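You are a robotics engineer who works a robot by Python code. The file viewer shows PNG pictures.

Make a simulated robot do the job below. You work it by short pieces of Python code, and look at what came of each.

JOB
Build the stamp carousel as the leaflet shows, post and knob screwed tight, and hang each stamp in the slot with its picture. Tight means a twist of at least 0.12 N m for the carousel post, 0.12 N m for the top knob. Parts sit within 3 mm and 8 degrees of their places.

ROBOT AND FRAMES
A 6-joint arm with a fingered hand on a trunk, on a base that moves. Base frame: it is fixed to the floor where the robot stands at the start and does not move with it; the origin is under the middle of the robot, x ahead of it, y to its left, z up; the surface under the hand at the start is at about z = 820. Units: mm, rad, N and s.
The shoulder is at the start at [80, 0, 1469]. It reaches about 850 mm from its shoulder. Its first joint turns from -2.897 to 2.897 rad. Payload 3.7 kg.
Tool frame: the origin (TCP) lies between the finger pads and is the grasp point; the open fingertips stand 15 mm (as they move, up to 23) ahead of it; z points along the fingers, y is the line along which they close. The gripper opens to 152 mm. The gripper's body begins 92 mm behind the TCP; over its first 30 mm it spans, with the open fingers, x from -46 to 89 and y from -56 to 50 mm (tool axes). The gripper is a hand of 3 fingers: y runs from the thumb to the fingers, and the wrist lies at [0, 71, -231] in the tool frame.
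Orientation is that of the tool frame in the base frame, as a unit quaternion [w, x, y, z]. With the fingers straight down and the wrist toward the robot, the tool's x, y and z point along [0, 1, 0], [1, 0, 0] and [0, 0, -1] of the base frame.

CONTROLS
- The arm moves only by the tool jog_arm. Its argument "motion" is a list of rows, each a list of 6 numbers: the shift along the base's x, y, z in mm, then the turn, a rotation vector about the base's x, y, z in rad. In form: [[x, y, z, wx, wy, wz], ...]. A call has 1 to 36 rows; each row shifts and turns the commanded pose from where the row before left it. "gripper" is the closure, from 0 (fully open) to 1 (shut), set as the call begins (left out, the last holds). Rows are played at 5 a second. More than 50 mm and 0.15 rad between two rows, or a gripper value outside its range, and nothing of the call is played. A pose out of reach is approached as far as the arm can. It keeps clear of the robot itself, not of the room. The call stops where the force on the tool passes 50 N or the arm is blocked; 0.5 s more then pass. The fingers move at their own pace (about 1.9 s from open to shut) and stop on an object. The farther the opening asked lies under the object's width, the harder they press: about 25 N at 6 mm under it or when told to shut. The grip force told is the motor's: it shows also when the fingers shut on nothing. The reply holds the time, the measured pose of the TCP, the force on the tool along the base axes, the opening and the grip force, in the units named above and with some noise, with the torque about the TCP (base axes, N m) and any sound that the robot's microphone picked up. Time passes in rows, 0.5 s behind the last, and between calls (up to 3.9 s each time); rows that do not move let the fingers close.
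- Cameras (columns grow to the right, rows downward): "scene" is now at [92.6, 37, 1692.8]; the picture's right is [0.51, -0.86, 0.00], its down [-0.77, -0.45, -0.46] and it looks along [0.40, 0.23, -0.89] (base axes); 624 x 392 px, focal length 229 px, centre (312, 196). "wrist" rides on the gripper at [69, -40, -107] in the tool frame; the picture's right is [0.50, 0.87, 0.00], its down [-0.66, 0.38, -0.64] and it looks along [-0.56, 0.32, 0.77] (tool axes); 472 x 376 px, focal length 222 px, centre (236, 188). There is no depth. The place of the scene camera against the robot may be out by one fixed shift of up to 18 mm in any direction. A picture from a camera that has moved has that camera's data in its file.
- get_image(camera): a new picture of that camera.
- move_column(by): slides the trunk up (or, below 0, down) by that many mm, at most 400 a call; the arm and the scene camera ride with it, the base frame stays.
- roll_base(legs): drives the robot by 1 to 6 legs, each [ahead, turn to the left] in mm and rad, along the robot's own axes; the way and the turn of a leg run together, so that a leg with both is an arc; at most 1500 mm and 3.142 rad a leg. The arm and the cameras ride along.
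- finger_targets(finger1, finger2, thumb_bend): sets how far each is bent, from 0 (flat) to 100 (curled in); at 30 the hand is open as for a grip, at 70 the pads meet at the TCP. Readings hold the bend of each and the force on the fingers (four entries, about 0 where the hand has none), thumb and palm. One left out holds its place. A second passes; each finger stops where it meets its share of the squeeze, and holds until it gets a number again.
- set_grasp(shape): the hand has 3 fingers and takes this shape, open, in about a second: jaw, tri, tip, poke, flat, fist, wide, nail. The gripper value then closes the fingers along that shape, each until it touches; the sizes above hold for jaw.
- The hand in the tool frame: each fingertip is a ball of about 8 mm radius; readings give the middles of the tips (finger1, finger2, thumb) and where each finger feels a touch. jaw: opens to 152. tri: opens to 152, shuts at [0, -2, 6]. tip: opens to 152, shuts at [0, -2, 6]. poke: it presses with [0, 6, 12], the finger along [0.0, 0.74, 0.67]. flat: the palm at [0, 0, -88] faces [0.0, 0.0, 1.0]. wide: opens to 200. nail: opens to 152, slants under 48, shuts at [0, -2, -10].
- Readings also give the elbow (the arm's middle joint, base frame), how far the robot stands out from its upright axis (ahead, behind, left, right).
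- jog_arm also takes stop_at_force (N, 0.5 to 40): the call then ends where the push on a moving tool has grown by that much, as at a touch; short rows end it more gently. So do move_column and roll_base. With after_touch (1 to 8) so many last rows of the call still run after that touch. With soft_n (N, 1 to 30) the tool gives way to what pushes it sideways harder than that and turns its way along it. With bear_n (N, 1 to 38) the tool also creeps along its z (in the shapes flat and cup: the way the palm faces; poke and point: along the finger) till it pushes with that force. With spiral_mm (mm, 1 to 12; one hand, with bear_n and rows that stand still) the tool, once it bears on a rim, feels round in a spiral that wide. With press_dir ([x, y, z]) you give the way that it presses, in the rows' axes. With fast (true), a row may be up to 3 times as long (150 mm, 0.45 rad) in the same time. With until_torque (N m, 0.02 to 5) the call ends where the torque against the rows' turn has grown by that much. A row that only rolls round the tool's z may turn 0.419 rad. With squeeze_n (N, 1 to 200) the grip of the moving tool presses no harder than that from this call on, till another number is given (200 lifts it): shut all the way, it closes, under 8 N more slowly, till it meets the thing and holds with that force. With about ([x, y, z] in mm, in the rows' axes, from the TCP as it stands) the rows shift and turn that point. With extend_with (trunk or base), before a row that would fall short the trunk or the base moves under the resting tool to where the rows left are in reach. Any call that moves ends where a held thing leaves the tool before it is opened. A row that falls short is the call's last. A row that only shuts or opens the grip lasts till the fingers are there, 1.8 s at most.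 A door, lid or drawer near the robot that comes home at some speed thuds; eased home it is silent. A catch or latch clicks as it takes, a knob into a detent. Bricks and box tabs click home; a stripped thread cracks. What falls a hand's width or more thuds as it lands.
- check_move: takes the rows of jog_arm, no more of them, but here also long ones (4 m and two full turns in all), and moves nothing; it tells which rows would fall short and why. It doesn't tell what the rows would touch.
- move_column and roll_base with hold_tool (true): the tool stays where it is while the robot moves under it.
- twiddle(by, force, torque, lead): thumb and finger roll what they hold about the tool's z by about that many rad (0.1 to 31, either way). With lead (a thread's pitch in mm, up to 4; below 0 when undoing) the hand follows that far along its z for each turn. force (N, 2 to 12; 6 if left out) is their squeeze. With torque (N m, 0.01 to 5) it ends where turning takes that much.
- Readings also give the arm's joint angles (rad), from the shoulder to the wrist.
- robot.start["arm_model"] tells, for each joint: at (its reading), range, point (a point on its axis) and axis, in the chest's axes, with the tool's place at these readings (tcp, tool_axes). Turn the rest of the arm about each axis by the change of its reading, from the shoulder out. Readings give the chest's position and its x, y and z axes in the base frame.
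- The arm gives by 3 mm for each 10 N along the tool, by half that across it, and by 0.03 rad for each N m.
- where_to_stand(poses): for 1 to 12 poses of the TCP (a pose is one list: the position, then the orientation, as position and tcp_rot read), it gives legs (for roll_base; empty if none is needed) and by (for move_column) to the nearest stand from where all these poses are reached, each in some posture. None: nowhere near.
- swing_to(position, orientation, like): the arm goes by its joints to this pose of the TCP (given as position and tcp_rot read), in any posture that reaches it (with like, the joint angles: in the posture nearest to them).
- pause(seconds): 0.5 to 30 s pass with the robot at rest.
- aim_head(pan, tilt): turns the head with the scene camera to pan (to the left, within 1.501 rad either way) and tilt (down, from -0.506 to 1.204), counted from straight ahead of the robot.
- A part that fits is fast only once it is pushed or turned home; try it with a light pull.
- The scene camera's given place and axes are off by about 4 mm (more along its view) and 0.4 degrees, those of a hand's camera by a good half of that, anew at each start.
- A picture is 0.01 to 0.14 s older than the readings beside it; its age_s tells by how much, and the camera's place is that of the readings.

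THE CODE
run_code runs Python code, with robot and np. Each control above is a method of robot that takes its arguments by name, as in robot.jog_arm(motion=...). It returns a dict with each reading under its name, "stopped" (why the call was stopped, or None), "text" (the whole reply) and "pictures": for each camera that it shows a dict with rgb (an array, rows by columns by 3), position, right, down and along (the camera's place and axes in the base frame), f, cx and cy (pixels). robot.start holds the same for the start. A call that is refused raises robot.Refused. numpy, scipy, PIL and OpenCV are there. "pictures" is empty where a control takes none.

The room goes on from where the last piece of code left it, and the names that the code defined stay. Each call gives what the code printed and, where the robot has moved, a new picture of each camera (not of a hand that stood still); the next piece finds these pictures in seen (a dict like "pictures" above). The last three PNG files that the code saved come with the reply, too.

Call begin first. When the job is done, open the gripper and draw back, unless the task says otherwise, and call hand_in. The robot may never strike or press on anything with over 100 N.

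Request:
begin()

```text
The code runs in /workdir/runs/start0.
time_s: 0.0
position: [156.9, 465.8, 1023.6]
tcp_rot: [0.0, 0.707, 0.707, 0.0]
force: [0.1, -0.5, 0.1]
torque: [-0.04, -0.02, 0.01]
grip_width: 152.0
grip_force: 0.1
shape: jaw
bend: [30.0, 30.0, 30.0]
finger forces: [0.0, 0.0, 0.0, 0.0, 0.1, 0.0]
fingertips: [[73.0, 41.6, 5.1], [-72.7, 42.1, 6.6], [-0.4, -83.7, 5.9]]
joint angles: [-1.262, 0.621, 0.0, 1.244, 0.737, -1.993, 1.532]
elbow: [146.1, 214.1, 1211.8]
trunk travel left (down, up): [-830.0, 10.0]
robot x, y, heading: [-0.1, 1.3, -0.001]
stands out: [282.0, 268.0, 561.0, 304.0]
chest position: [0.4, -0.2, 1469.0]
chest axes: [[1.0, 0.0, 0.0], [0.0, 1.0, -0.0002], [0.0, 0.0002, 1.0]]
head pan, tilt: [0.531, 1.091]
at 0 s; pictures: scene, wrist
```

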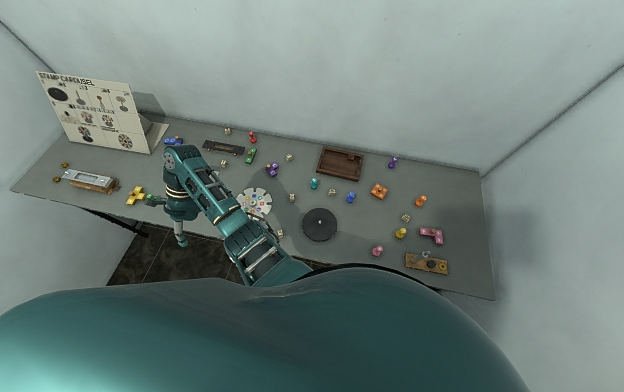

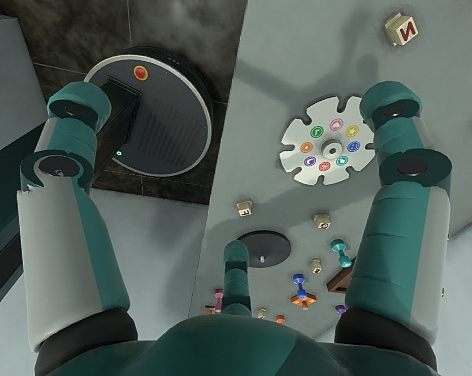

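```python
from PIL import Image
import cv2, json
print({k:v for k,v in robot.start.items() if k not in('pictures','text')})
for k,p in robot.start['pictures'].items():
    print(k,{a:b for a,b in p.items() if a!='rgb'})
def up(p,name,box=None,s=3):
    im=Image.fromarray(p['rgb'] if isinstance(p,dict) else p)
    if box: im=im.crop(box)
    im=im.resize((int(im.width*s),int(im.height*s)),Image.LANCZOS); im.save(name)
P=robot.start['pictures']
up(P['scene'],'a.png',(0,50,260,250),5)
up(P['scene'],'b.png',(220,110,500,310),5)
```

```text
{'stopped': None, 'time_s': 0.0, 'position': [156.9, 465.8, 1023.6], 'tcp_rot': [0.0, 0.707, 0.707, 0.0], 'force': [0.1, -0.5, 0.1], 'torque': [-0.04, -0.02, 0.01], 'grip_width': 152.0, 'grip_force': 0.1, 'shape': 'jaw', 'bend': [30.0, 30.0, 30.0], 'finger forces': [0.0, 0.0, 0.0, 0.0, 0.1, 0.0], 'fingertips': [[73.0, 41.6, 5.1], [-72.7, 42.1, 6.6], [-0.4, -83.7, 5.9]], 'joint angles': [-1.262, 0.621, 0.0, 1.244, 0.737, -1.993, 1.532], 'elbow': [146.1, 214.1, 1211.8], 'trunk travel left (down, up)': [-830.0, 10.0], 'robot x, y, heading': [-0.1, 1.3, -0.001], 'stands out': [282.0, 268.0, 561.0, 304.0], 'chest position': [0.4, -0.2, 1469.0], 'chest axes': [[1.0, 0.0, 0.0], [0.0, 1.0, -0.0002], [0.0, 0.0002, 1.0]], 'head pan, tilt': [0.531, 1.091], 'arm_model': {'at': [-1.26257, 0.62116, 0.0, 1.24459, 0.73583, -1.99247, 1.5317], 'range': [[-2.86234, 2.86234], [-1.15192, 2.16421], [0.0, 0.0], [0.03491, 2.56563], [-2.86234, 2.86234], [-2.00713, 0.95993], [-3.00197, 3.00197]], 'point': [[80.0, -0.3, 98.3], [80.0, -0.2, 0.1], [98.1, 56.6, -83.2], [148.9, 216.2, -257.1], [176.3, 302.3, -266.3], [227.9, 464.5, -214.5], [182.9, 464.5, -268.1]], 'axis': [[0.0, 0.0002, -1.0], [0.9529, -0.3033, -0.0001], [0.0, 0.0, 0.0], [0.9529, -0.3033, -0.0001], [0.2902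, 0.9117, 0.2908], [0.7655, -0.0388, -0.6422], [-0.6427, 0.0001, -0.7661]], 'slides': [False, False, False, False, False, False, False], 'tcp': [157.3, 464.6, -445.1], 'tool_axes': [[-0.0002, 1.0, 0.0002], [1.0, 0.0002, 0.0001], [0.0001, 0.0002, -1.0]]}}
scene {'position': array([  92.6,   37. , 1692.8]), 'right': array([ 5.061e-01, -8.625e-01,  1.000e-04]), 'down': array([-0.7653, -0.4491, -0.4611]), 'along': array([ 0.3977,  0.2332, -0.8874]), 'f': 229.0, 'cx': 312.0, 'cy': 196.0, 'age_s': 0.048}
wrist {'position': array([ 117.8,  532.8, 1129.5]), 'right': array([ 0.8661,  0.4998, -0.001 ]), 'down': array([ 0.3836, -0.6631,  0.6428]), 'along': array([ 0.3206, -0.5571, -0.7661]), 'f': 222.0, 'cx': 236.0, 'cy': 188.0, 'age_s': 0.04}
at 0 s; pictures: a.png, b.png
```

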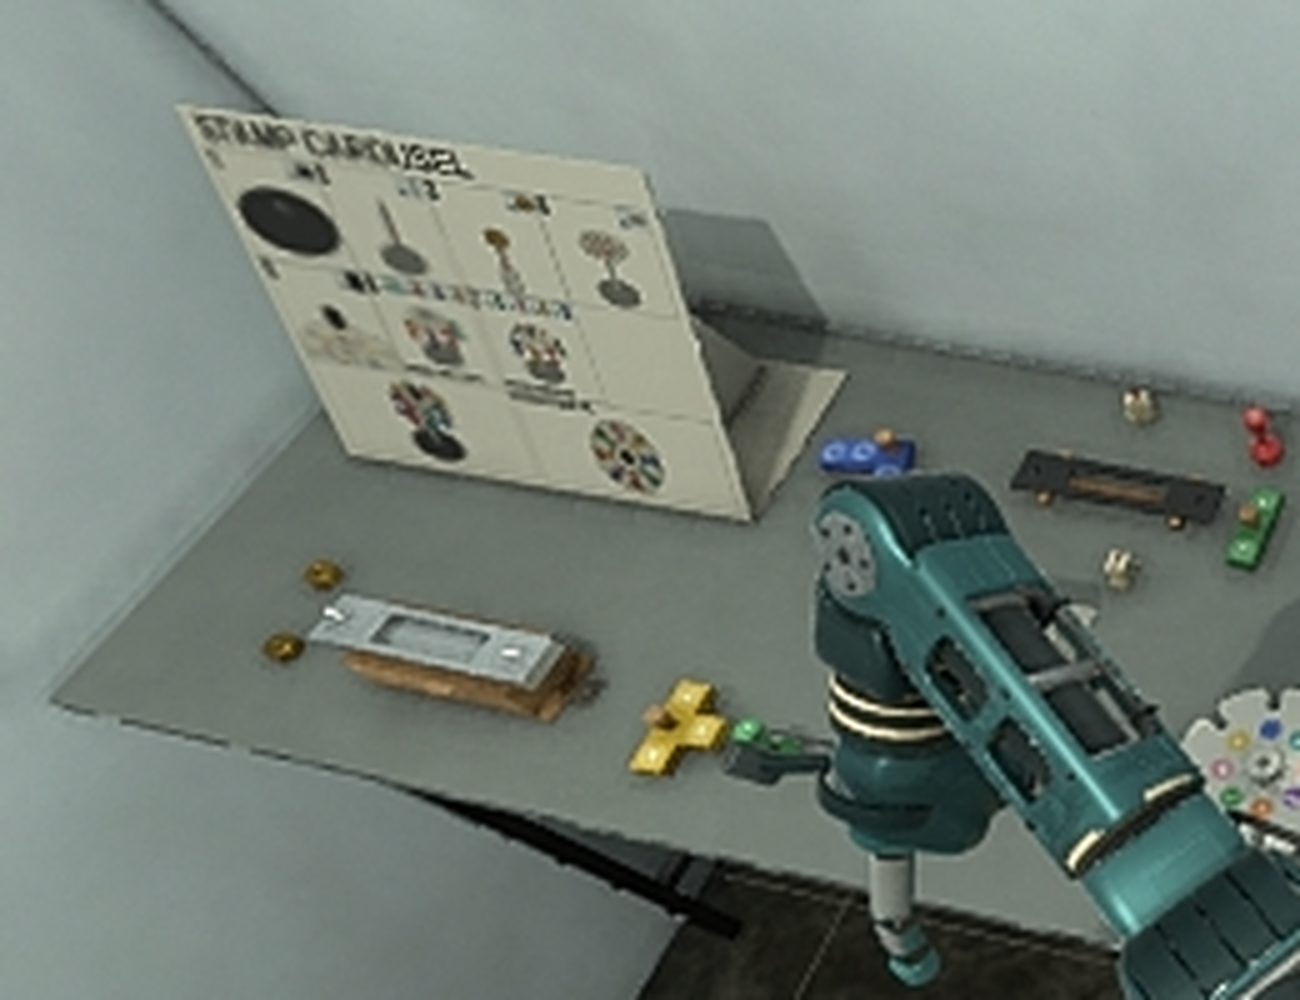

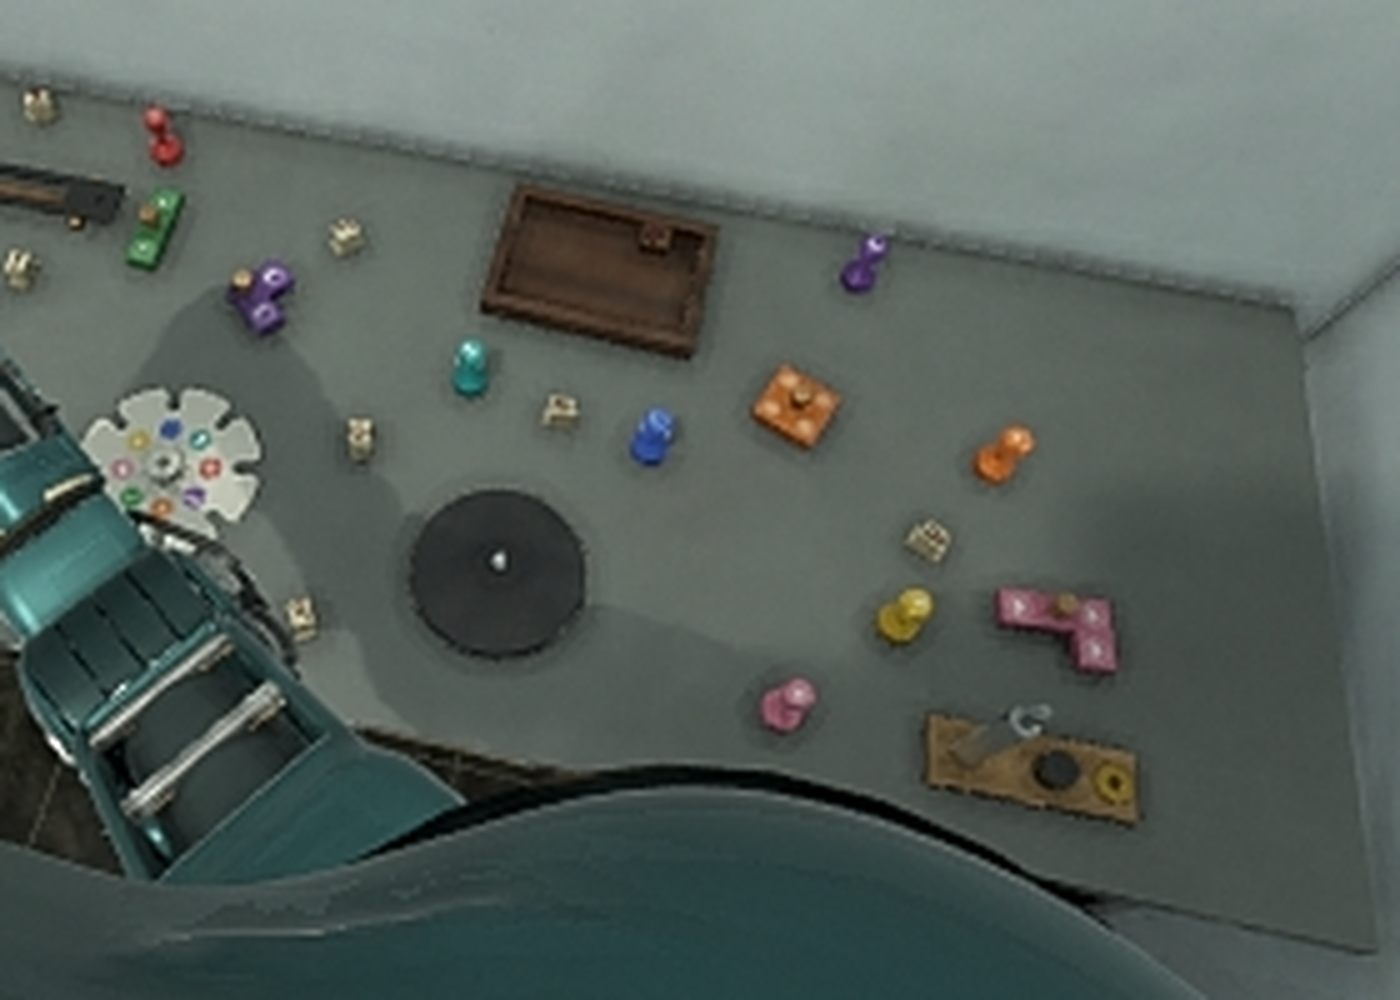

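```python
from scipy.spatial.transform import Rotation as Rot
np.set_printoptions(precision=2,suppress=True,linewidth=160)
def ray(p,u,v):
    d=np.array(p['along'])+np.array(p['right'])*(u-p['cx'])/p['f']+np.array(p['down'])*(v-p['cy'])/p['f']
    return np.array(p['position'],float),d/np.linalg.norm(d)
def hit(p,u,v,z=820):
    o,d=ray(p,u,v); return o+d*(z-o[2])/d[2]
def proj(p,X):
    X=np.array(X,float)-np.array(p['position'])
    a=X@np.array(p['along'])
    return np.stack([p['cx']+p['f']*(X@np.array(p['right']))/a,p['cy']+p['f']*(X@np.array(p['down']))/a],-1)
S=P['scene']
for n,(u,v) in dict(base=(319.6,224.6),disc=(253.5,203),rack=(426,264),post=(413,260),knob=(431.5,264),collar=(442.5,266),pink=(376.5,252),yel=(400,234),org=(419,202.5),purple=(392,165),blue=(350.5,199.5),teal=(314,186),red=(253.5,139.5),green=(150,198),leafL=(69,141),leafR=(150,154),tFL=(10,190),tFR=(495,300),tBR=(479,171),tBL=(64,131)).items():
    print(n,hit(S,u,v))
W=P['wrist']
print(hit(W,333,148,830),hit(W,262,250,830))
up(W,'a.png',None,3)
```

```text
base [387.16 174.14 820.  ]
disc [329.81 462.79 820.  ]
rack [ 452.53 -243.79  820.  ]
post [ 442.19 -197.23  820.  ]
knob [ 462.89 -261.45  820.  ]
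collar [ 476.4  -298.77  820.  ]
pink [400.75 -67.33 820.  ]
yel [ 513.84 -119.44  820.  ]
org [ 686.25 -139.95  820.  ]
purple [810.04  29.26 820.  ]
blue [552.3  116.36 820.  ]
teal [530.92 283.84 820.  ]
red [608.42 673.65 820.  ]
green [124.9  858.82 820.  ]
leafL [ 142.56 1448.62  820.  ]
leafR [ 288.31 1043.31  820.  ]
tFL [-156.33 1415.23  820.  ]
tFR [ 454.36 -488.25  820.  ]
tBR [ 979.31 -324.59  820.  ]
tBL [ 169.7  1530.53  820.  ]
[331.61 458.38 830.  ] [387.93 183.75 830.  ]
at 0 s; pictures: a.png
```

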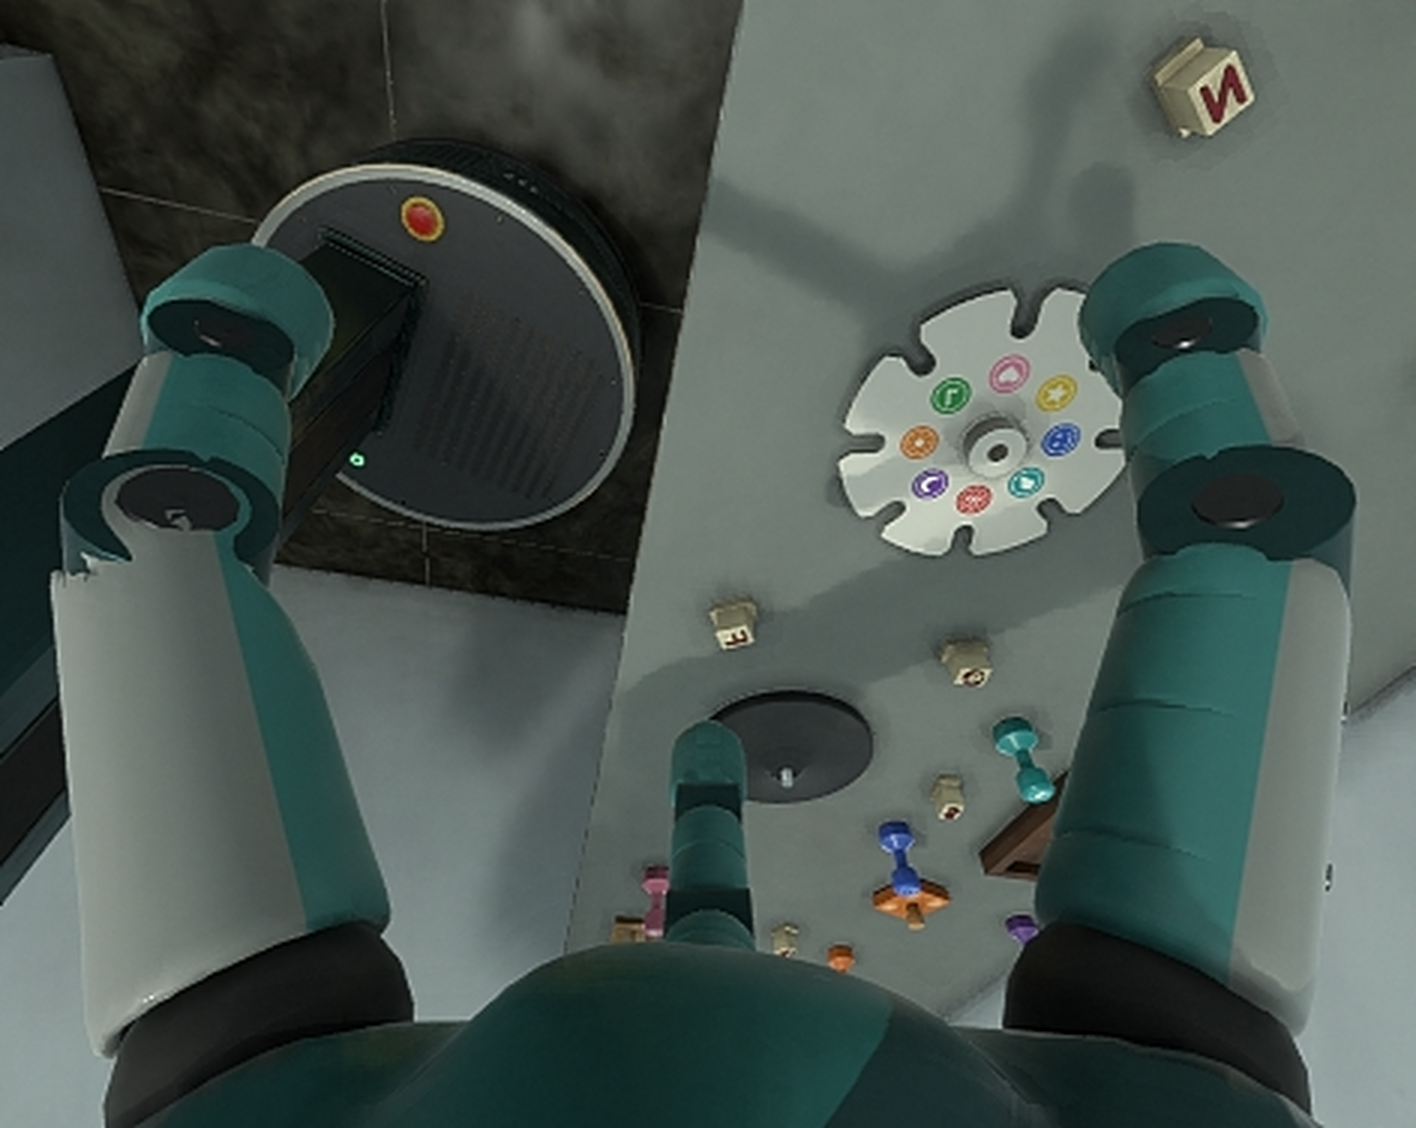

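```python
def st(r,keys=('stopped','position','tcp_rot','force','torque','grip_width','grip_force','joint angles')):
    print({k:r.get(k) for k in keys})
def img(c):
    r=robot.get_image(camera=c); return r['pictures'][c]
r=robot.aim_head(pan=1.45,tilt=0.75); a=img('scene')
r=robot.aim_head(pan=-1.45,tilt=0.75); b=img('scene')
r=robot.aim_head(pan=0.3,tilt=0.9); c=img('scene')
up(a,'a.png',None,2);up(b,'b.png',None,2);up(c,'c.png',None,2)
print(r['text'])
```

```text
time_s: 6.7
position: [156.9, 465.8, 1023.6]
tcp_rot: [0.0, 0.707, 0.707, 0.0]
force: [0.0, 0.1, -0.5]
torque: [0.03, -0.01, -0.01]
grip_width: 152.0
grip_force: 0.1
shape: jaw
bend: [30.0, 30.0, 30.0]
finger forces: [0.0, 0.0, 0.0, 0.0, 0.0, 0.0]
fingertips: [[73.0, 41.6, 5.1], [-72.7, 42.1, 6.6], [-0.4, -83.7, 5.9]]
joint angles: [-1.262, 0.621, 0.0, 1.244, 0.737, -1.993, 1.532]
elbow: [146.1, 214.1, 1211.8]
trunk travel left (down, up): [-830.0, 10.0]
robot x, y, heading: [-0.1, 1.3, -0.001]
stands out: [282.0, 268.0, 560.0, 304.0]
chest position: [0.4, -0.2, 1469.0]
chest axes: [[1.0, 0.0, 0.0], [0.0, 1.0, -0.0001], [0.0, 0.0001, 1.0]]
head pan, tilt: [0.302, 0.902]
at 7 s; pictures: scene, wrist, a.png, b.png, c.png
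```

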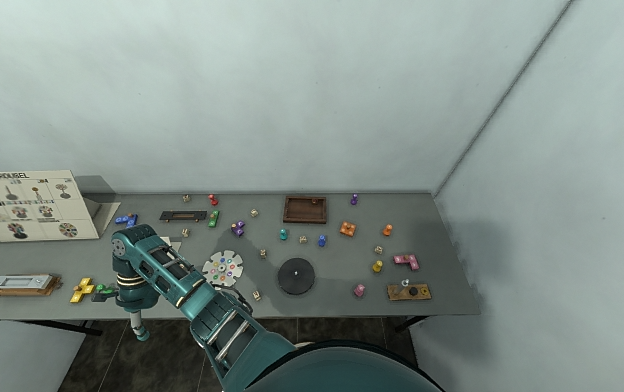

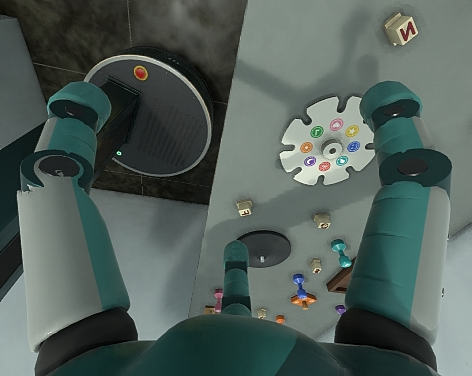

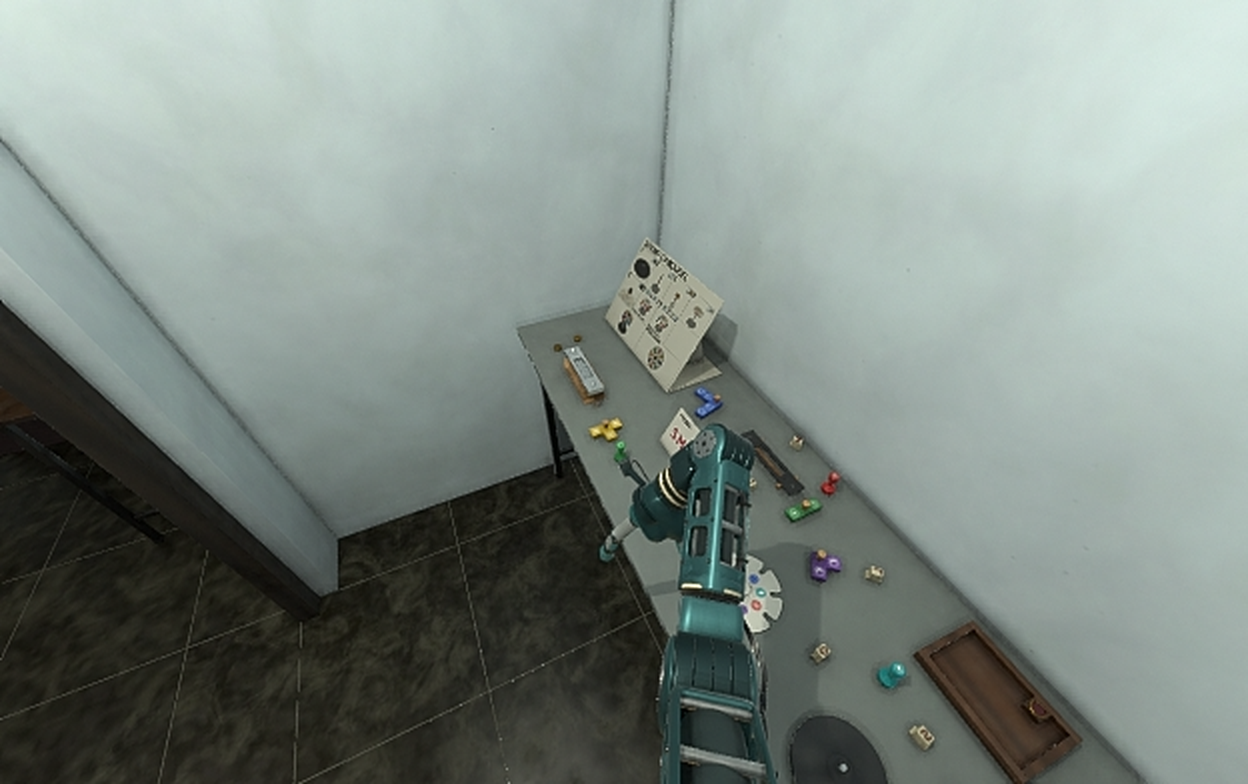

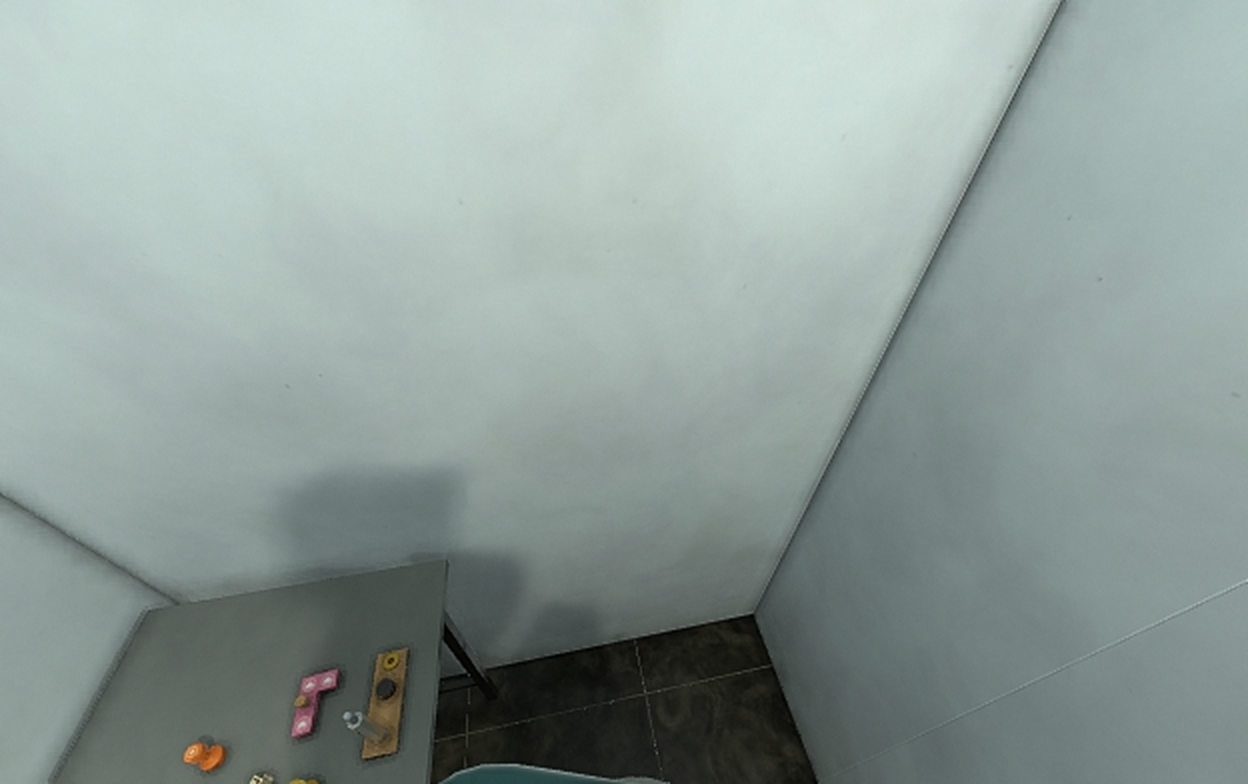

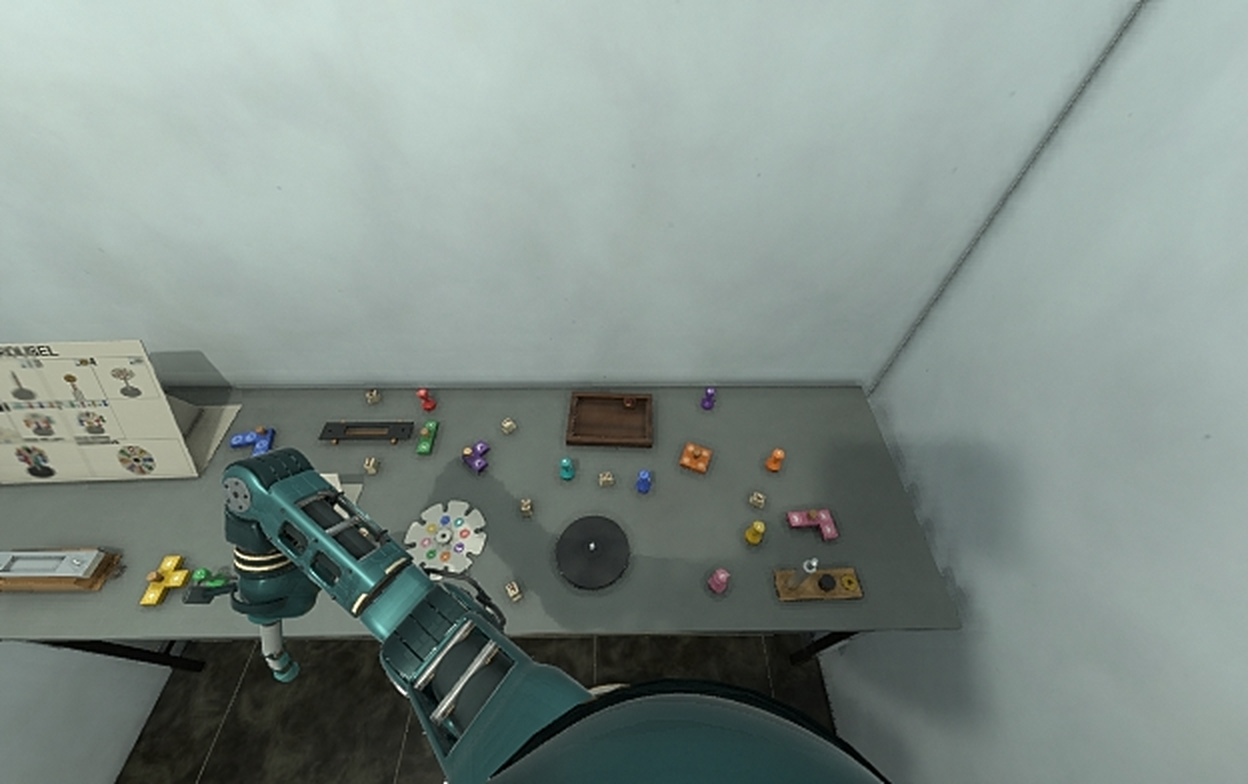

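```python
AM=robot.start['arm_model']
Q0=np.array(AM['at']);PT=np.array(AM['point']);AX=np.array(AM['axis']);RNG=np.array(AM['range'])
T0=np.array(AM['tcp']);R0=np.array(AM['tool_axes']).T
def fk(q,full=False):
    R=np.eye(3);t=np.zeros(3);pts=[]
    for i in range(7):
        pts.append(R@PT[i]+t)
        if i==2: continue
        a=AX[i]/np.linalg.norm(AX[i]);Ri=Rot.from_rotvec(a*(q[i]-Q0[i])).as_matrix()
        t=R@(PT[i]-Ri@PT[i])+t;R=R@Ri
    if full: return R@T0+t,R@R0,np.array(pts)
    return R@T0+t,R@R0
def q2R(q): return Rot.from_quat([q[1],q[2],q[3],q[0]]).as_matrix()
def R2q(R):
    q=Rot.from_matrix(R).as_quat(); return [float(q[3]),float(q[0]),float(q[1]),float(q[2])]
print(fk(np.zeros(7),True))
print(hit(b,377,307,0),hit(a,169,269,0),hit(a,159,307,0))
r=robot.roll_base(legs=[[0,0.94],[0,0.94]],hold_tool=True); print(r['text'])
```

```text
(array([ 174.08,    0.07, -824.96]), array([[-0.  ,  0.77,  0.64],
       [ 1.  , -0.  ,  0.  ],
       [ 0.  ,  0.64, -0.77]]), array([[  80.  ,   -0.3 ,   98.3 ],
       [  80.08,   -0.26,    0.1 ],
       [  80.06,   -0.26, -102.33],
       [ 115.01,   -0.22, -341.23],
       [  79.92,   -0.2 , -425.  ],
       [  79.94,   -0.09, -602.92],
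       [  79.93,   -0.04, -672.91]]))
[-345.14 -812.56    0.  ] [-1007.98  1194.68     0.  ] [-979.9   888.25   -0.  ]
time_s: 8.7
position: [156.2, 465.4, 1022.3]
tcp_rot: [-0.001, 0.707, 0.707, -0.001]
force: [-0.2, -0.5, -0.5]
torque: [0.0, -0.02, -0.03]
grip_width: 152.0
grip_force: 0.1
shape: jaw
bend: [30.0, 30.0, 30.0]
finger forces: [0.0, 0.1, 0.0, 0.0, 0.0, 0.0]
fingertips: [[73.0, 41.6, 5.1], [-72.7, 42.1, 6.6], [-0.4, -83.7, 5.9]]
joint angles: [-1.147, 0.597, 0.0, 1.286, 0.744, -2.009, 1.539]
elbow: [148.6, 218.5, 1205.4]
trunk travel left (down, up): [-830.0, 10.0]
robot x, y, heading: [1.3, -2.2, 0.107]
stands out: [333.0, 268.0, 545.0, 304.0]
chest position: [0.2, -0.0, 1469.0]
chest axes: [[0.9942, 0.1078, 0.0001], [-0.1078, 0.9942, -0.0003], [-0.0001, 0.0003, 1.0]]
head pan, tilt: [0.302, 0.902]
cut short: leg 1
at 9 s; pictures: scene, wrist
```

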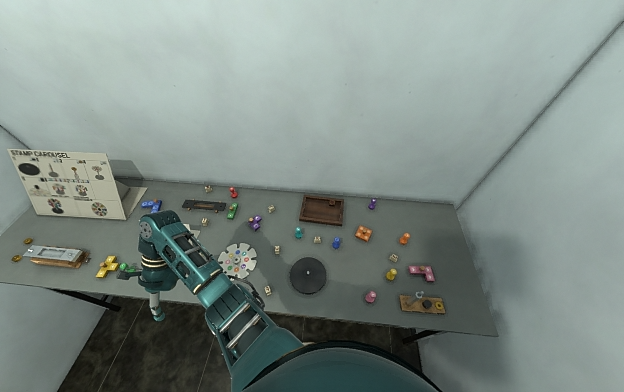

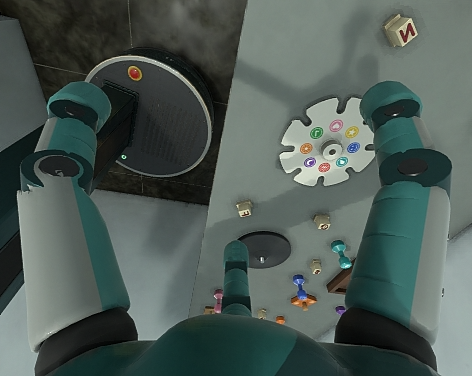

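```python
def axes_at(q):
    R=np.eye(3);out=[]
    for i in range(7):
        if i==2: out.append(np.zeros(3));continue
        a=AX[i]/np.linalg.norm(AX[i]);out.append(R@a)
        R=R@Rot.from_rotvec(a*(q[i]-Q0[i])).as_matrix()
    return np.array(out)
print(axes_at(np.zeros(7)))
pz,Rz,ptz=fk(np.zeros(7),True)
WT=Rz.T@(ptz[5]-pz);print(WT)
def Rx(a): return Rot.from_rotvec([a,0,0]).as_matrix()
def Ry(a): return Rot.from_rotvec([0,a,0]).as_matrix()
def RZ(a): return Rot.from_rotvec([0,0,a]).as_matrix()
def wrap(a): return (a+np.pi)%(2*np.pi)-np.pi
L1v=np.array([35.,-341.2]);L2v=np.array([-35.,-261.7])
def ik_chest(p,R):
    w=p+R@WT-np.array([80,0,0]);sols=[]
    rr=np.hypot(w[0],w[1]);az=np.arctan2(w[1],w[0])
    l1=np.linalg.norm(L1v);l2=np.linalg.norm(L2v);D=np.hypot(rr,w[2])
    c=(D*D-l1*l1-l2*l2)/(2*l1*l2)
    if abs(c)>1: return []
    a1=np.arctan2(L1v[0],-L1v[1]);a2=np.arctan2(L2v[0],-L2v[1])
    for sg in (1,-1):
      for es in (1,-1):
        q1=wrap(-az if sg==1 else -az+np.pi);e=es*np.arccos(c)
        q4=e+a1-a2
        th=np.arctan2(sg*rr,-w[2])-np.arctan2(l2*np.sin(e),l1+l2*np.cos(e))
        q2=th-a1
        R3=RZ(-q1)@Ry(-(q2+q4))
        M=R3.T@R@Rz.T   # = RZ(-q5) Ry(s*q6) RZ(-q7)
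        A,B,C=Rot.from_matrix(M).as_euler('ZYZ')
        for (A_,B_,C_) in((A,B,C),(A+np.pi,-B,C+np.pi)):
            sols.append(np.array([q1,q2,0,q4,wrap(-A_),S6*B_,wrap(-C_)]))
    return sols
S6=np.sign(axes_at(np.zeros(7))[5][1])
def margin(q): 
    m=np.minimum(q-RNG[:,0],RNG[:,1]-q); m[2]=9; return m.min()
for s in ik_chest(T0,R0): print(s,margin(s))
```

```text
[[ 0.  0. -1.]
 [ 0. -1. -0.]
 [ 0.  0.  0.]
 [ 0. -1. -0.]
 [-0.  0. -1.]
 [ 0. -1. -0.]
 [ 0.  0. -1.]]
[  -0.1    70.61 -230.6 ]
[-1.26  0.62  0.    1.25  0.74 -1.99  1.53] 0.014082148394796157
[-1.26  0.62  0.    1.25 -2.41  1.99 -1.61] -1.033117851605204
[-1.26  1.49  0.   -0.78  0.76 -1.1   0.77] -0.8102509310661912
[-1.26  1.49  0.   -0.78 -2.38  1.1  -2.37] -0.8102509310661912
[ 1.88 -1.69  0.    1.25 -2.26 -0.92  0.54] -0.5399957095742731
[ 1.88 -1.69  0.    1.25  0.88  0.92 -2.6 ] -0.5399957095742731
[ 1.88 -0.83  0.   -0.78 -2.46 -1.79  1.35] -0.8102509310661912
[ 1.88 -0.83  0.   -0.78  0.68  1.79 -1.79] -0.8303805524065839
at 9 s; pictures: none, as the robot has not moved
```

```python
def Rdown(psi):
    y=np.array([np.cos(psi),np.sin(psi),0]);z=np.array([0,0,-1.]);return np.stack([np.cross(y,z),y,z],1)
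def best(p,R):
    s=ik_chest(np.array(p,float),R)
    if not s: return None,-9
    m=[margin(x) for x in s];i=int(np.argmax(m));return s[i],m[i]
for dz in (-640,-560,-480,-400,-320,-240):
    print('TCP below shoulder',dz)
    for rr in (250,300,350,400,450,500,550,600,650):
        row=''
        for ps in np.arange(0,360,10):
            q,m=best([80+rr,0,dz],Rdown(np.radians(ps)))
            row+='#' if m>0.15 else '+' if m>0.0 else '.'
        q,m=best([80+rr,0,dz],Rdown(np.pi))
        print(rr,row,q)
```

```text
TCP below shoulder -640
250 .....++###########.###########++.... [-0.   -0.32  0.    1.74 -0.   -0.72 -3.14]
300 ....+++###########.###########+++... [-0.   -0.18  0.    1.62 -0.   -0.75 -3.14]
350 +++++#############.#############++++ [-0.   -0.03  0.    1.48 -0.   -0.75 -3.14]
400 ......############.############..... [-0.    0.12  0.    1.29  0.   -0.72 -3.14]
450 ..........########.########......... [-0.    0.29  0.    1.05  0.   -0.65 -3.14]
500 ...............###.####............. [-0.    0.52  0.    0.67  0.   -0.49 -3.14]
550 .................................... None
600 .................................... None
650 .................................... None
TCP below shoulder -560
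250 ........++#######+.+#######++....... [-0.   -0.35  0.    2.07 -0.   -1.02 -3.14]
300 ........+########+.+########+....... [-0.   -0.2   0.    1.95 -0.   -1.05 -3.14]
350 .......++########+.+########++...... [-0.   -0.06  0.    1.81 -0.   -1.06 -3.14]
400 ......++#########+.+#########++..... [-0.    0.09  0.    1.64  0.   -1.03 -3.14]
450 ....#############+.+#############... [-0.    0.24  0.    1.44  0.   -0.98 -3.14]
500 .........########+.+########........ [-0.    0.41  0.    1.18  0.   -0.89 -3.14]
550 .............#####.#####............ [-0.    0.61  0.    0.82  0.   -0.74 -3.14]
600 .................................... None
650 .................................... None
TCP below shoulder -480
250 ...........+#####+.+#####+.......... [-0.   -0.31  0.    2.35 -0.   -1.34 -3.14]
300 ..........++#####+.+#####++......... [-0.   -0.15  0.    2.22 -0.   -1.37 -3.14]
350 ..........+######+.+######+......... [-0.   -0.01  0.    2.07 -0.   -1.36 -3.14]
400 .........++######+.+######++........ [-0.    0.13  0.    1.9   0.   -1.33 -3.14]
450 ........++#######+.+#######++....... [-0.    0.27  0.    1.7   0.   -1.27 -3.14]
500 .....+++#########+.+#########+++.... [-0.    0.42  0.    1.47  0.   -1.19 -3.14]
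550 ..........#######+.+#######......... [-0.    0.58  0.    1.19  0.   -1.07 -3.14]
600 ..............###+.+###............. [-0.    0.79  0.    0.78  0.   -0.87 -3.14]
650 .................................... None
TCP below shoulder -400
250 .............++++...++++............ [-0.   -0.16  0.    2.58 -0.   -1.72 -3.14]
300 .............++##+.+##++............ [-0.   -0.02  0.    2.43 -0.   -1.72 -3.14]
350 ............++###+.+###++........... [-0.    0.11  0.    2.27 -0.   -1.68 -3.14]
400 ...........++####+.+####++.......... [-0.    0.24  0.    2.09  0.   -1.63 -3.14]
450 ..........++#####+.+#####++......... [-0.    0.36  0.    1.89  0.   -1.55 -3.14]
500 .........++######+.+######++........ [-0.    0.49  0.    1.66  0.   -1.46 -3.14]
550 .......##########+.+##########...... [-0.    0.63  0.    1.4   0.   -1.34 -3.14]
600 ...........######+.+######.......... [-0.    0.8   0.    1.07  0.   -1.17 -3.14]
650 .................+.+................ [-0.    1.09  0.    0.45  0.   -0.84 -3.14]
TCP below shoulder -320
250 .................................... [-0.    0.13  0.    2.75 -0.   -2.19 -3.14]
300 .................................... [-0.    0.22  0.    2.58 -0.   -2.11 -3.14]
350 .................................... [-0.    0.32  0.    2.4  -0.   -2.02 -3.14]
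400 ..............+++...+++............. [-0.    0.41  0.    2.21  0.   -1.92 -3.14]
450 ............+++++...+++++........... [-0.    0.51  0.    2.    0.   -1.82 -3.14]
500 ...........++###+...+###++.......... [-0.    0.62  0.    1.78  0.   -1.7  -3.14]
550 .....+...++######+.+######++...+.... [-0.    0.74  0.    1.52  0.   -1.56 -3.14]
600 ..........#######+.+#######......... [-0.    0.88  0.    1.22  0.   -1.4  -3.14]
650 ..............###+.+###............. [-0.    1.09  0.    0.76  0.   -1.15 -3.14]
TCP below shoulder -240
250 .................................... [-0.    0.55  0.    2.83 -0.   -2.69 -3.14]
300 .................................... [-0.    0.55  0.    2.64 -0.   -2.5  -3.14]
350 .................................... [-0.    0.58  0.    2.45 -0.   -2.34 -3.14]
400 .................................... [-0.    0.63  0.    2.26  0.   -2.19 -3.14]
450 .................................... [-0.    0.7   0.    2.05  0.   -2.05 -3.14]
500 .............++++...++++............ [-0.    0.78  0.    1.82  0.   -1.91 -3.14]
550 ...........+++##+...+##+++.......... [-0.    0.88  0.    1.57  0.   -1.75 -3.14]
600 .........########+.+########........ [-0.    1.01  0.    1.27  0.   -1.58 -3.14]
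650 ..............###+.+####............ [-0.    1.19  0.    0.85  0.   -1.34 -3.14]
at 9 s; pictures: none, as the robot has not moved
```

```python
L=r
def call(name,**kw):
    global L
    r=getattr(robot,name)(**kw)
    if 'position' in r: L=r
    return r
def pos(): return np.array(L['position'],float)
def ori(): return q2R(L['tcp_rot'])
def chest(): return np.array(L['chest position'],float),np.array(L['chest axes'],float).T
def psi_of(R=None):
    R=ori() if R is None else R
    return np.arctan2(R[1,1],R[0,1])
def ikw(p,R,ch=None):
    c,C=ch if ch is not None else chest()
    return ik_chest(C.T@(np.array(p,float)-c),C.T@R)
def mkchest(x,y,h,z): return np.array([x,y,z],float),RZ(h)
def bestw(p,R,ch=None):
    s=ikw(p,R,ch)
    if not s: return None,-9
    m=[margin(x) for x in s];i=int(np.argmax(m));return s[i],m[i]
def path_ok(ps,Rs,q=None,ch=None):
    q=np.array(L['joint angles']) if q is None else q;mm=9;jump=0
    for p,R in zip(ps,Rs):
        s=ikw(p,R,ch)
        if not s: return -9,9,None
        d=[np.abs(wrap(x-q)).max() for x in s];i=int(np.argmin(d))
        q=q+wrap(s[i]-q);mm=min(mm,margin(q));jump=max(jump,d[i])
    return mm,jump,q
def interp(p0,R0_,p1,R1,step=30,ast=0.1,rv=None):
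    d=np.array(p1,float)-p0
    if rv is None: rv=Rot.from_matrix(R1@R0_.T).as_rotvec()
    n=max(1,int(np.ceil(max(np.linalg.norm(d)/step,np.linalg.norm(rv)/ast))))
    ps=[p0+d*(i+1)/n for i in range(n)];Rs=[Rot.from_rotvec(rv*(i+1)/n).as_matrix()@R0_ for i in range(n)]
    return ps,Rs,[list(map(float,np.r_[d/n,rv/n]))]*n
def goto(p=None,R=None,step=30,ast=0.1,force=False,rv=None,**kw):
    p=pos() if p is None else np.array(p,float);R=ori() if R is None else R
    ps,Rs,rows=interp(pos(),ori(),p,R,step,ast,rv)
    mm,jump,q=path_ok(ps,Rs)
    if (mm<-0.005 or jump>0.7) and not force: raise Exception(f'path bad margin {mm:.2f} jump {jump:.2f} q {q}')
    for i in range(0,len(rows),36):
        r=call('jog_arm',motion=rows[i:i+36],**kw)
        if r['stopped']: print('STOPPED',r['stopped']);break
    return r
def show(r=None):
    r=L if r is None else r
    R=q2R(r['tcp_rot'])
    print('t',r.get('time_s'),'stop',r.get('stopped'),'p',r['position'],'psi %.1f'%np.degrees(psi_of(R)),'z',R[:,2].round(3),'F',r['force'],'T',r['torque'],'w',r['grip_width'],'gf',r['grip_force'],'q',r['joint angles'])
    base={'time_s','position','tcp_rot','force','torque','grip_width','grip_force','shape','bend','finger forces','fingertips','joint angles','elbow','trunk travel left (down, up)','robot x, y, heading','stands out','chest position','chest axes','head pan, tilt','stopped','text','pictures'}
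    ex={k:v for k,v in r.items() if k not in base}
    if ex: print('  ',ex)
r=goto([140,430,1030],Rdown(np.radians(-55)));show()
r=call('roll_base',legs=[[0,1.88-L['robot x, y, heading'][2]]],hold_tool=True);print(r['text'])
```

```text
t 11.1 stop None p [141.1, 430.2, 1030.1] psi -55.4 z [-0.  0. -1.] F [0.0, 0.0, 0.2] T [-0.01, -0.01, 0.01] w 152.0 gf 0.1 q [-1.187, 0.307, 0.0, 1.817, 0.52, -1.623, 2.426]
   {"joints allow a turn about the tool's z of": [0.524, -0.698]}
time_s: 25.7
position: [149.3, 427.9, 1030.2]
tcp_rot: [-0.002, 0.956, 0.293, -0.002]
force: [0.3, 0.6, -0.3]
torque: [0.01, 0.03, 0.04]
grip_width: 152.0
grip_force: 0.0
shape: jaw
bend: [30.0, 30.0, 30.0]
finger forces: [0.0, 0.0, 0.0, 0.0, 0.0, 0.0]
fingertips: [[73.0, 41.6, 5.1], [-72.7, 42.1, 6.6], [-0.4, -83.7, 5.9]]
joint angles: [0.923, 0.265, 0.0, 1.878, 0.677, -1.805, 2.194]
elbow: [50.7, 175.1, 1148.3]
trunk travel left (down, up): [-830.0, 10.0]
robot x, y, heading: [-4.4, -2.1, 1.861]
stands out: [459.0, 268.0, 304.0, 359.0]
chest position: [0.5, -0.3, 1469.0]
chest axes: [[-0.2875, 0.9578, 0.0], [-0.9578, -0.2875, 0.0001], [0.0001, 0.0, 1.0]]
head pan, tilt: [0.302, 0.902]
at 26 s; pictures: scene, wrist
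```

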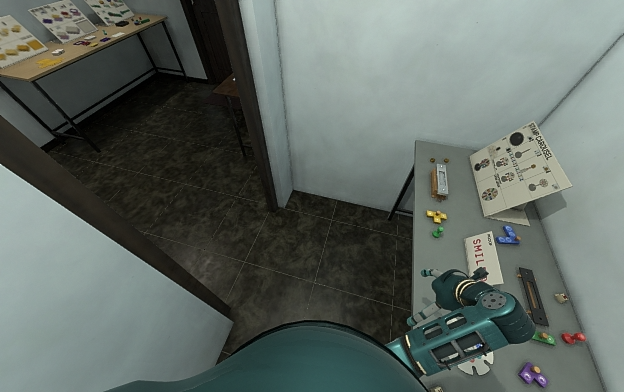

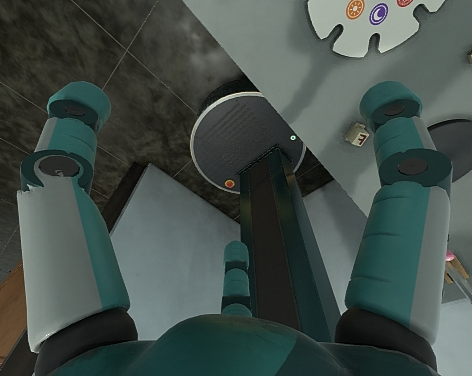

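```python
S2=seen['scene']
def tri(obs):
    A=np.zeros((3,3));b=np.zeros(3)
    for p,u,v in obs:
        o,d=ray(p,u,v);M=np.eye(3)-np.outer(d,d);A+=M;b+=M@o
    X=np.linalg.solve(A,b)
    return X,[tuple((proj(p,X)-[u,v]).round(1)) for p,u,v in obs]
r=call('roll_base',legs=[[0,0.02],[720,0]]);print(r['text'])
r=call('aim_head',pan=-0.95,tilt=0.9)
S3=img('scene');up(S3,'a.png',None,2.5)
```

```text
time_s: 30.2
position: [-74.8, 1119.1, 1031.4]
tcp_rot: [-0.002, 0.954, 0.299, -0.002]
force: [0.6, -0.5, 0.7]
torque: [0.04, -0.01, -0.03]
grip_width: 152.0
grip_force: 0.0
shape: jaw
bend: [30.0, 30.0, 30.0]
finger forces: [0.0, 0.0, 0.0, 0.0, 0.0, 0.1]
fingertips: [[73.0, 41.6, 5.1], [-72.7, 42.1, 6.6], [-0.4, -83.7, 5.9]]
joint angles: [0.923, 0.265, 0.0, 1.878, 0.677, -1.805, 2.194]
elbow: [-171.6, 871.3, 1145.9]
trunk travel left (down, up): [-830.0, 10.0]
robot x, y, heading: [-222.1, 689.6, 1.873]
stands out: [458.0, 268.0, 304.0, 359.0]
chest position: [-219.5, 689.3, 1468.9]
chest axes: [[-0.2992, 0.9542, 0.0014], [-0.9542, -0.2992, 0.0001], [0.0005, -0.0013, 1.0]]
head pan, tilt: [0.302, 0.902]
at 32 s; pictures: scene, wrist, a.png
```

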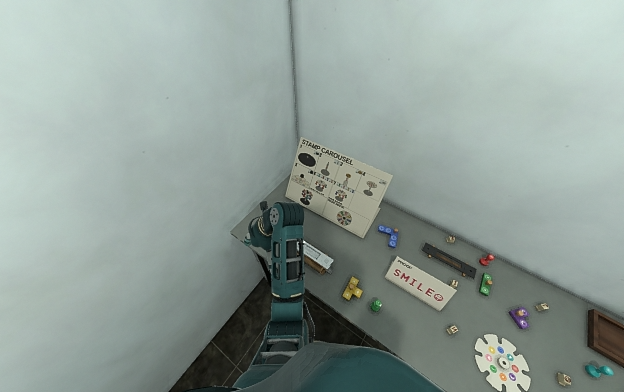

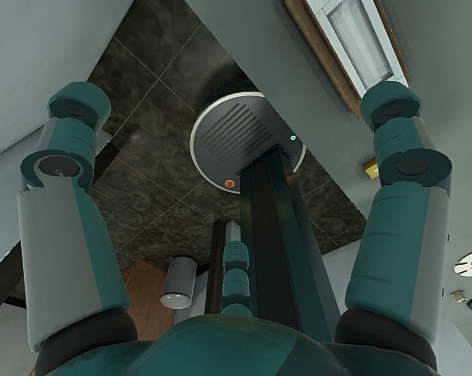

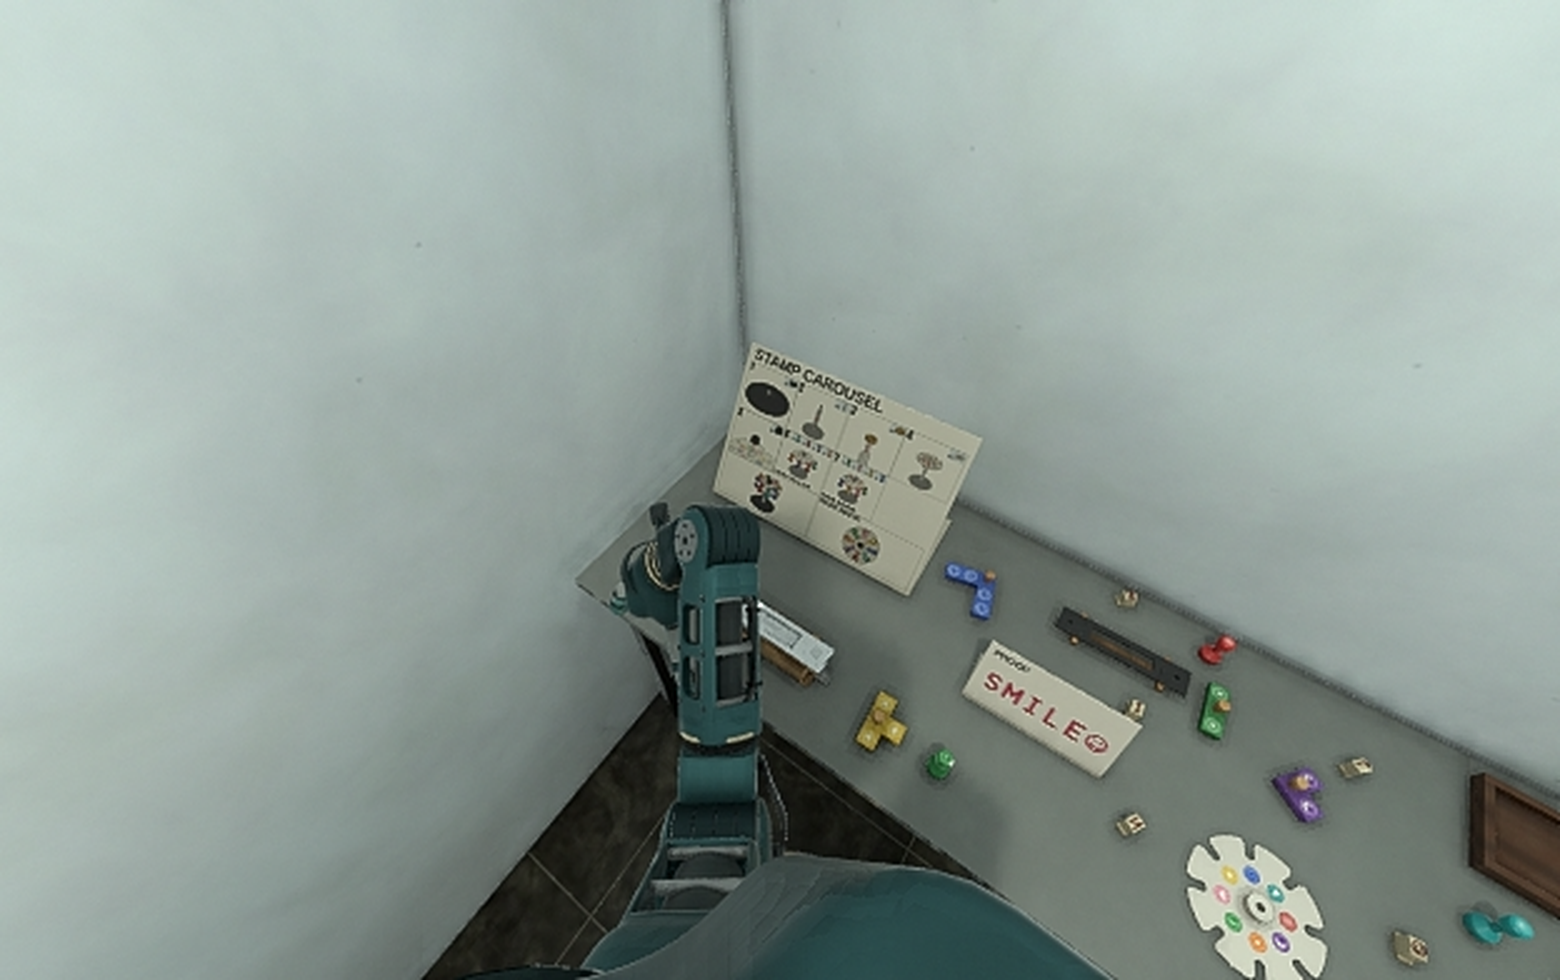

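```python
TL,e=tri([(S,35.5,71),(S2,532,122),(S3,752/2.5,343/2.5)]);print(TL,e)
TR,e=tri([(S,129,84),(S2,571,187),(S3,982/2.5,438/2.5)]);print(TR,e)
BL,e=tri([(S,69,141),(S2,469,156),(S3,713/2.5,492/2.5)]);print(BL,e)
BR,e=tri([(S,150,154),(S2,484,217),(S3,908/2.5,596/2.5)]);print(BR,e)
# camera in tool frame
Rt=q2R(robot.start['tcp_rot']);pt=np.array(robot.start['position'])
CP=Rt.T@(W['position']-pt);CR=Rt.T@np.stack([W['right'],W['down'],W['along']],1);print(CP,CR)
def tool_for_cam(c,along,roll):
    a=np.array(along,float);a/=np.linalg.norm(a)
    ref=np.array([0,0,-1.]) if abs(a[2])<0.98 else np.array([-1.,0,0])
    d=ref-a*(ref@a);d/=np.linalg.norm(d);rr=np.cross(d,a)
    C=np.stack([rr,d,a],1)@RZ(roll)
    R=C@CR.T; U,_,V=np.linalg.svd(R);R=U@V
    return np.array(c)-R@CP,R
lc=(TL+TR+BL+BR)/4;ln=np.cross(TR-TL,BL-TL);ln/=np.linalg.norm(ln);print(lc,ln)
for roll in range(0,360,30):
    p,R=tool_for_cam(lc-ln*300,ln,np.radians(roll));q,m=bestw(p,R);print(roll,p,q,round(m,2))
```

```text
[ 283.33 1479.36 1079.66] [(np.float64(1.7), np.float64(2.6)), (np.float64(2.5), np.float64(-1.7)), (np.float64(-0.1), np.float64(0.2))]
[ 426.74 1082.73 1079.39] [(np.float64(0.8), np.float64(2.0)), (np.float64(3.1), np.float64(-1.2)), (np.float64(-0.3), np.float64(0.3))]
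[ 136.78 1420.1   831.02] [(np.float64(0.4), np.float64(1.6)), (np.float64(1.4), np.float64(-0.5)), (np.float64(-0.0), np.float64(-0.1))]
[ 282.77 1031.31  821.64] [(np.float64(0.6), np.float64(1.7)), (np.float64(1.9), np.float64(-0.8)), (np.float64(-0.1), np.float64(0.1))]
[  67.   -39.1 -105.9] [[ 0.5  -0.66 -0.56]
 [ 0.87  0.38  0.32]
 [ 0.   -0.64  0.77]]
[ 282.41 1253.37  952.93] [ 0.79  0.29 -0.54]
0 [ 152.79 1205.93 1050.85] None -9
30 [ 153.53 1201.68 1049.67] None -9
60 [ 152.87 1198.26 1046.85] None -9
90 [ 150.97 1196.6  1043.15] None -9
120 [ 148.34 1197.14 1039.55] None -9
150 [ 145.7  1199.73 1037.03] None -9
180 [ 143.75 1203.69 1036.26] None -9
210 [ 143.   1207.95 1037.44] [ 1.05  0.84  0.    0.88 -0.02 -1.93 -0.23] 0.08
240 [ 143.67 1211.36 1040.26] [ 1.18  0.62  0.    1.19  0.41 -1.8  -0.02] 0.21
270 [ 145.57 1213.03 1043.97] [ 1.27  0.42  0.    1.3   0.79 -1.46  0.09] 0.54
300 [ 148.19 1212.49 1047.56] [ 1.25  0.28  0.    1.24  1.25 -1.03 -0.03] 0.98
330 [ 150.84 1209.89 1050.08] [ 1.12  0.26  0.    0.98  2.13 -0.74 -0.61] 0.73
at 32 s; pictures: none, as the robot has not moved
```

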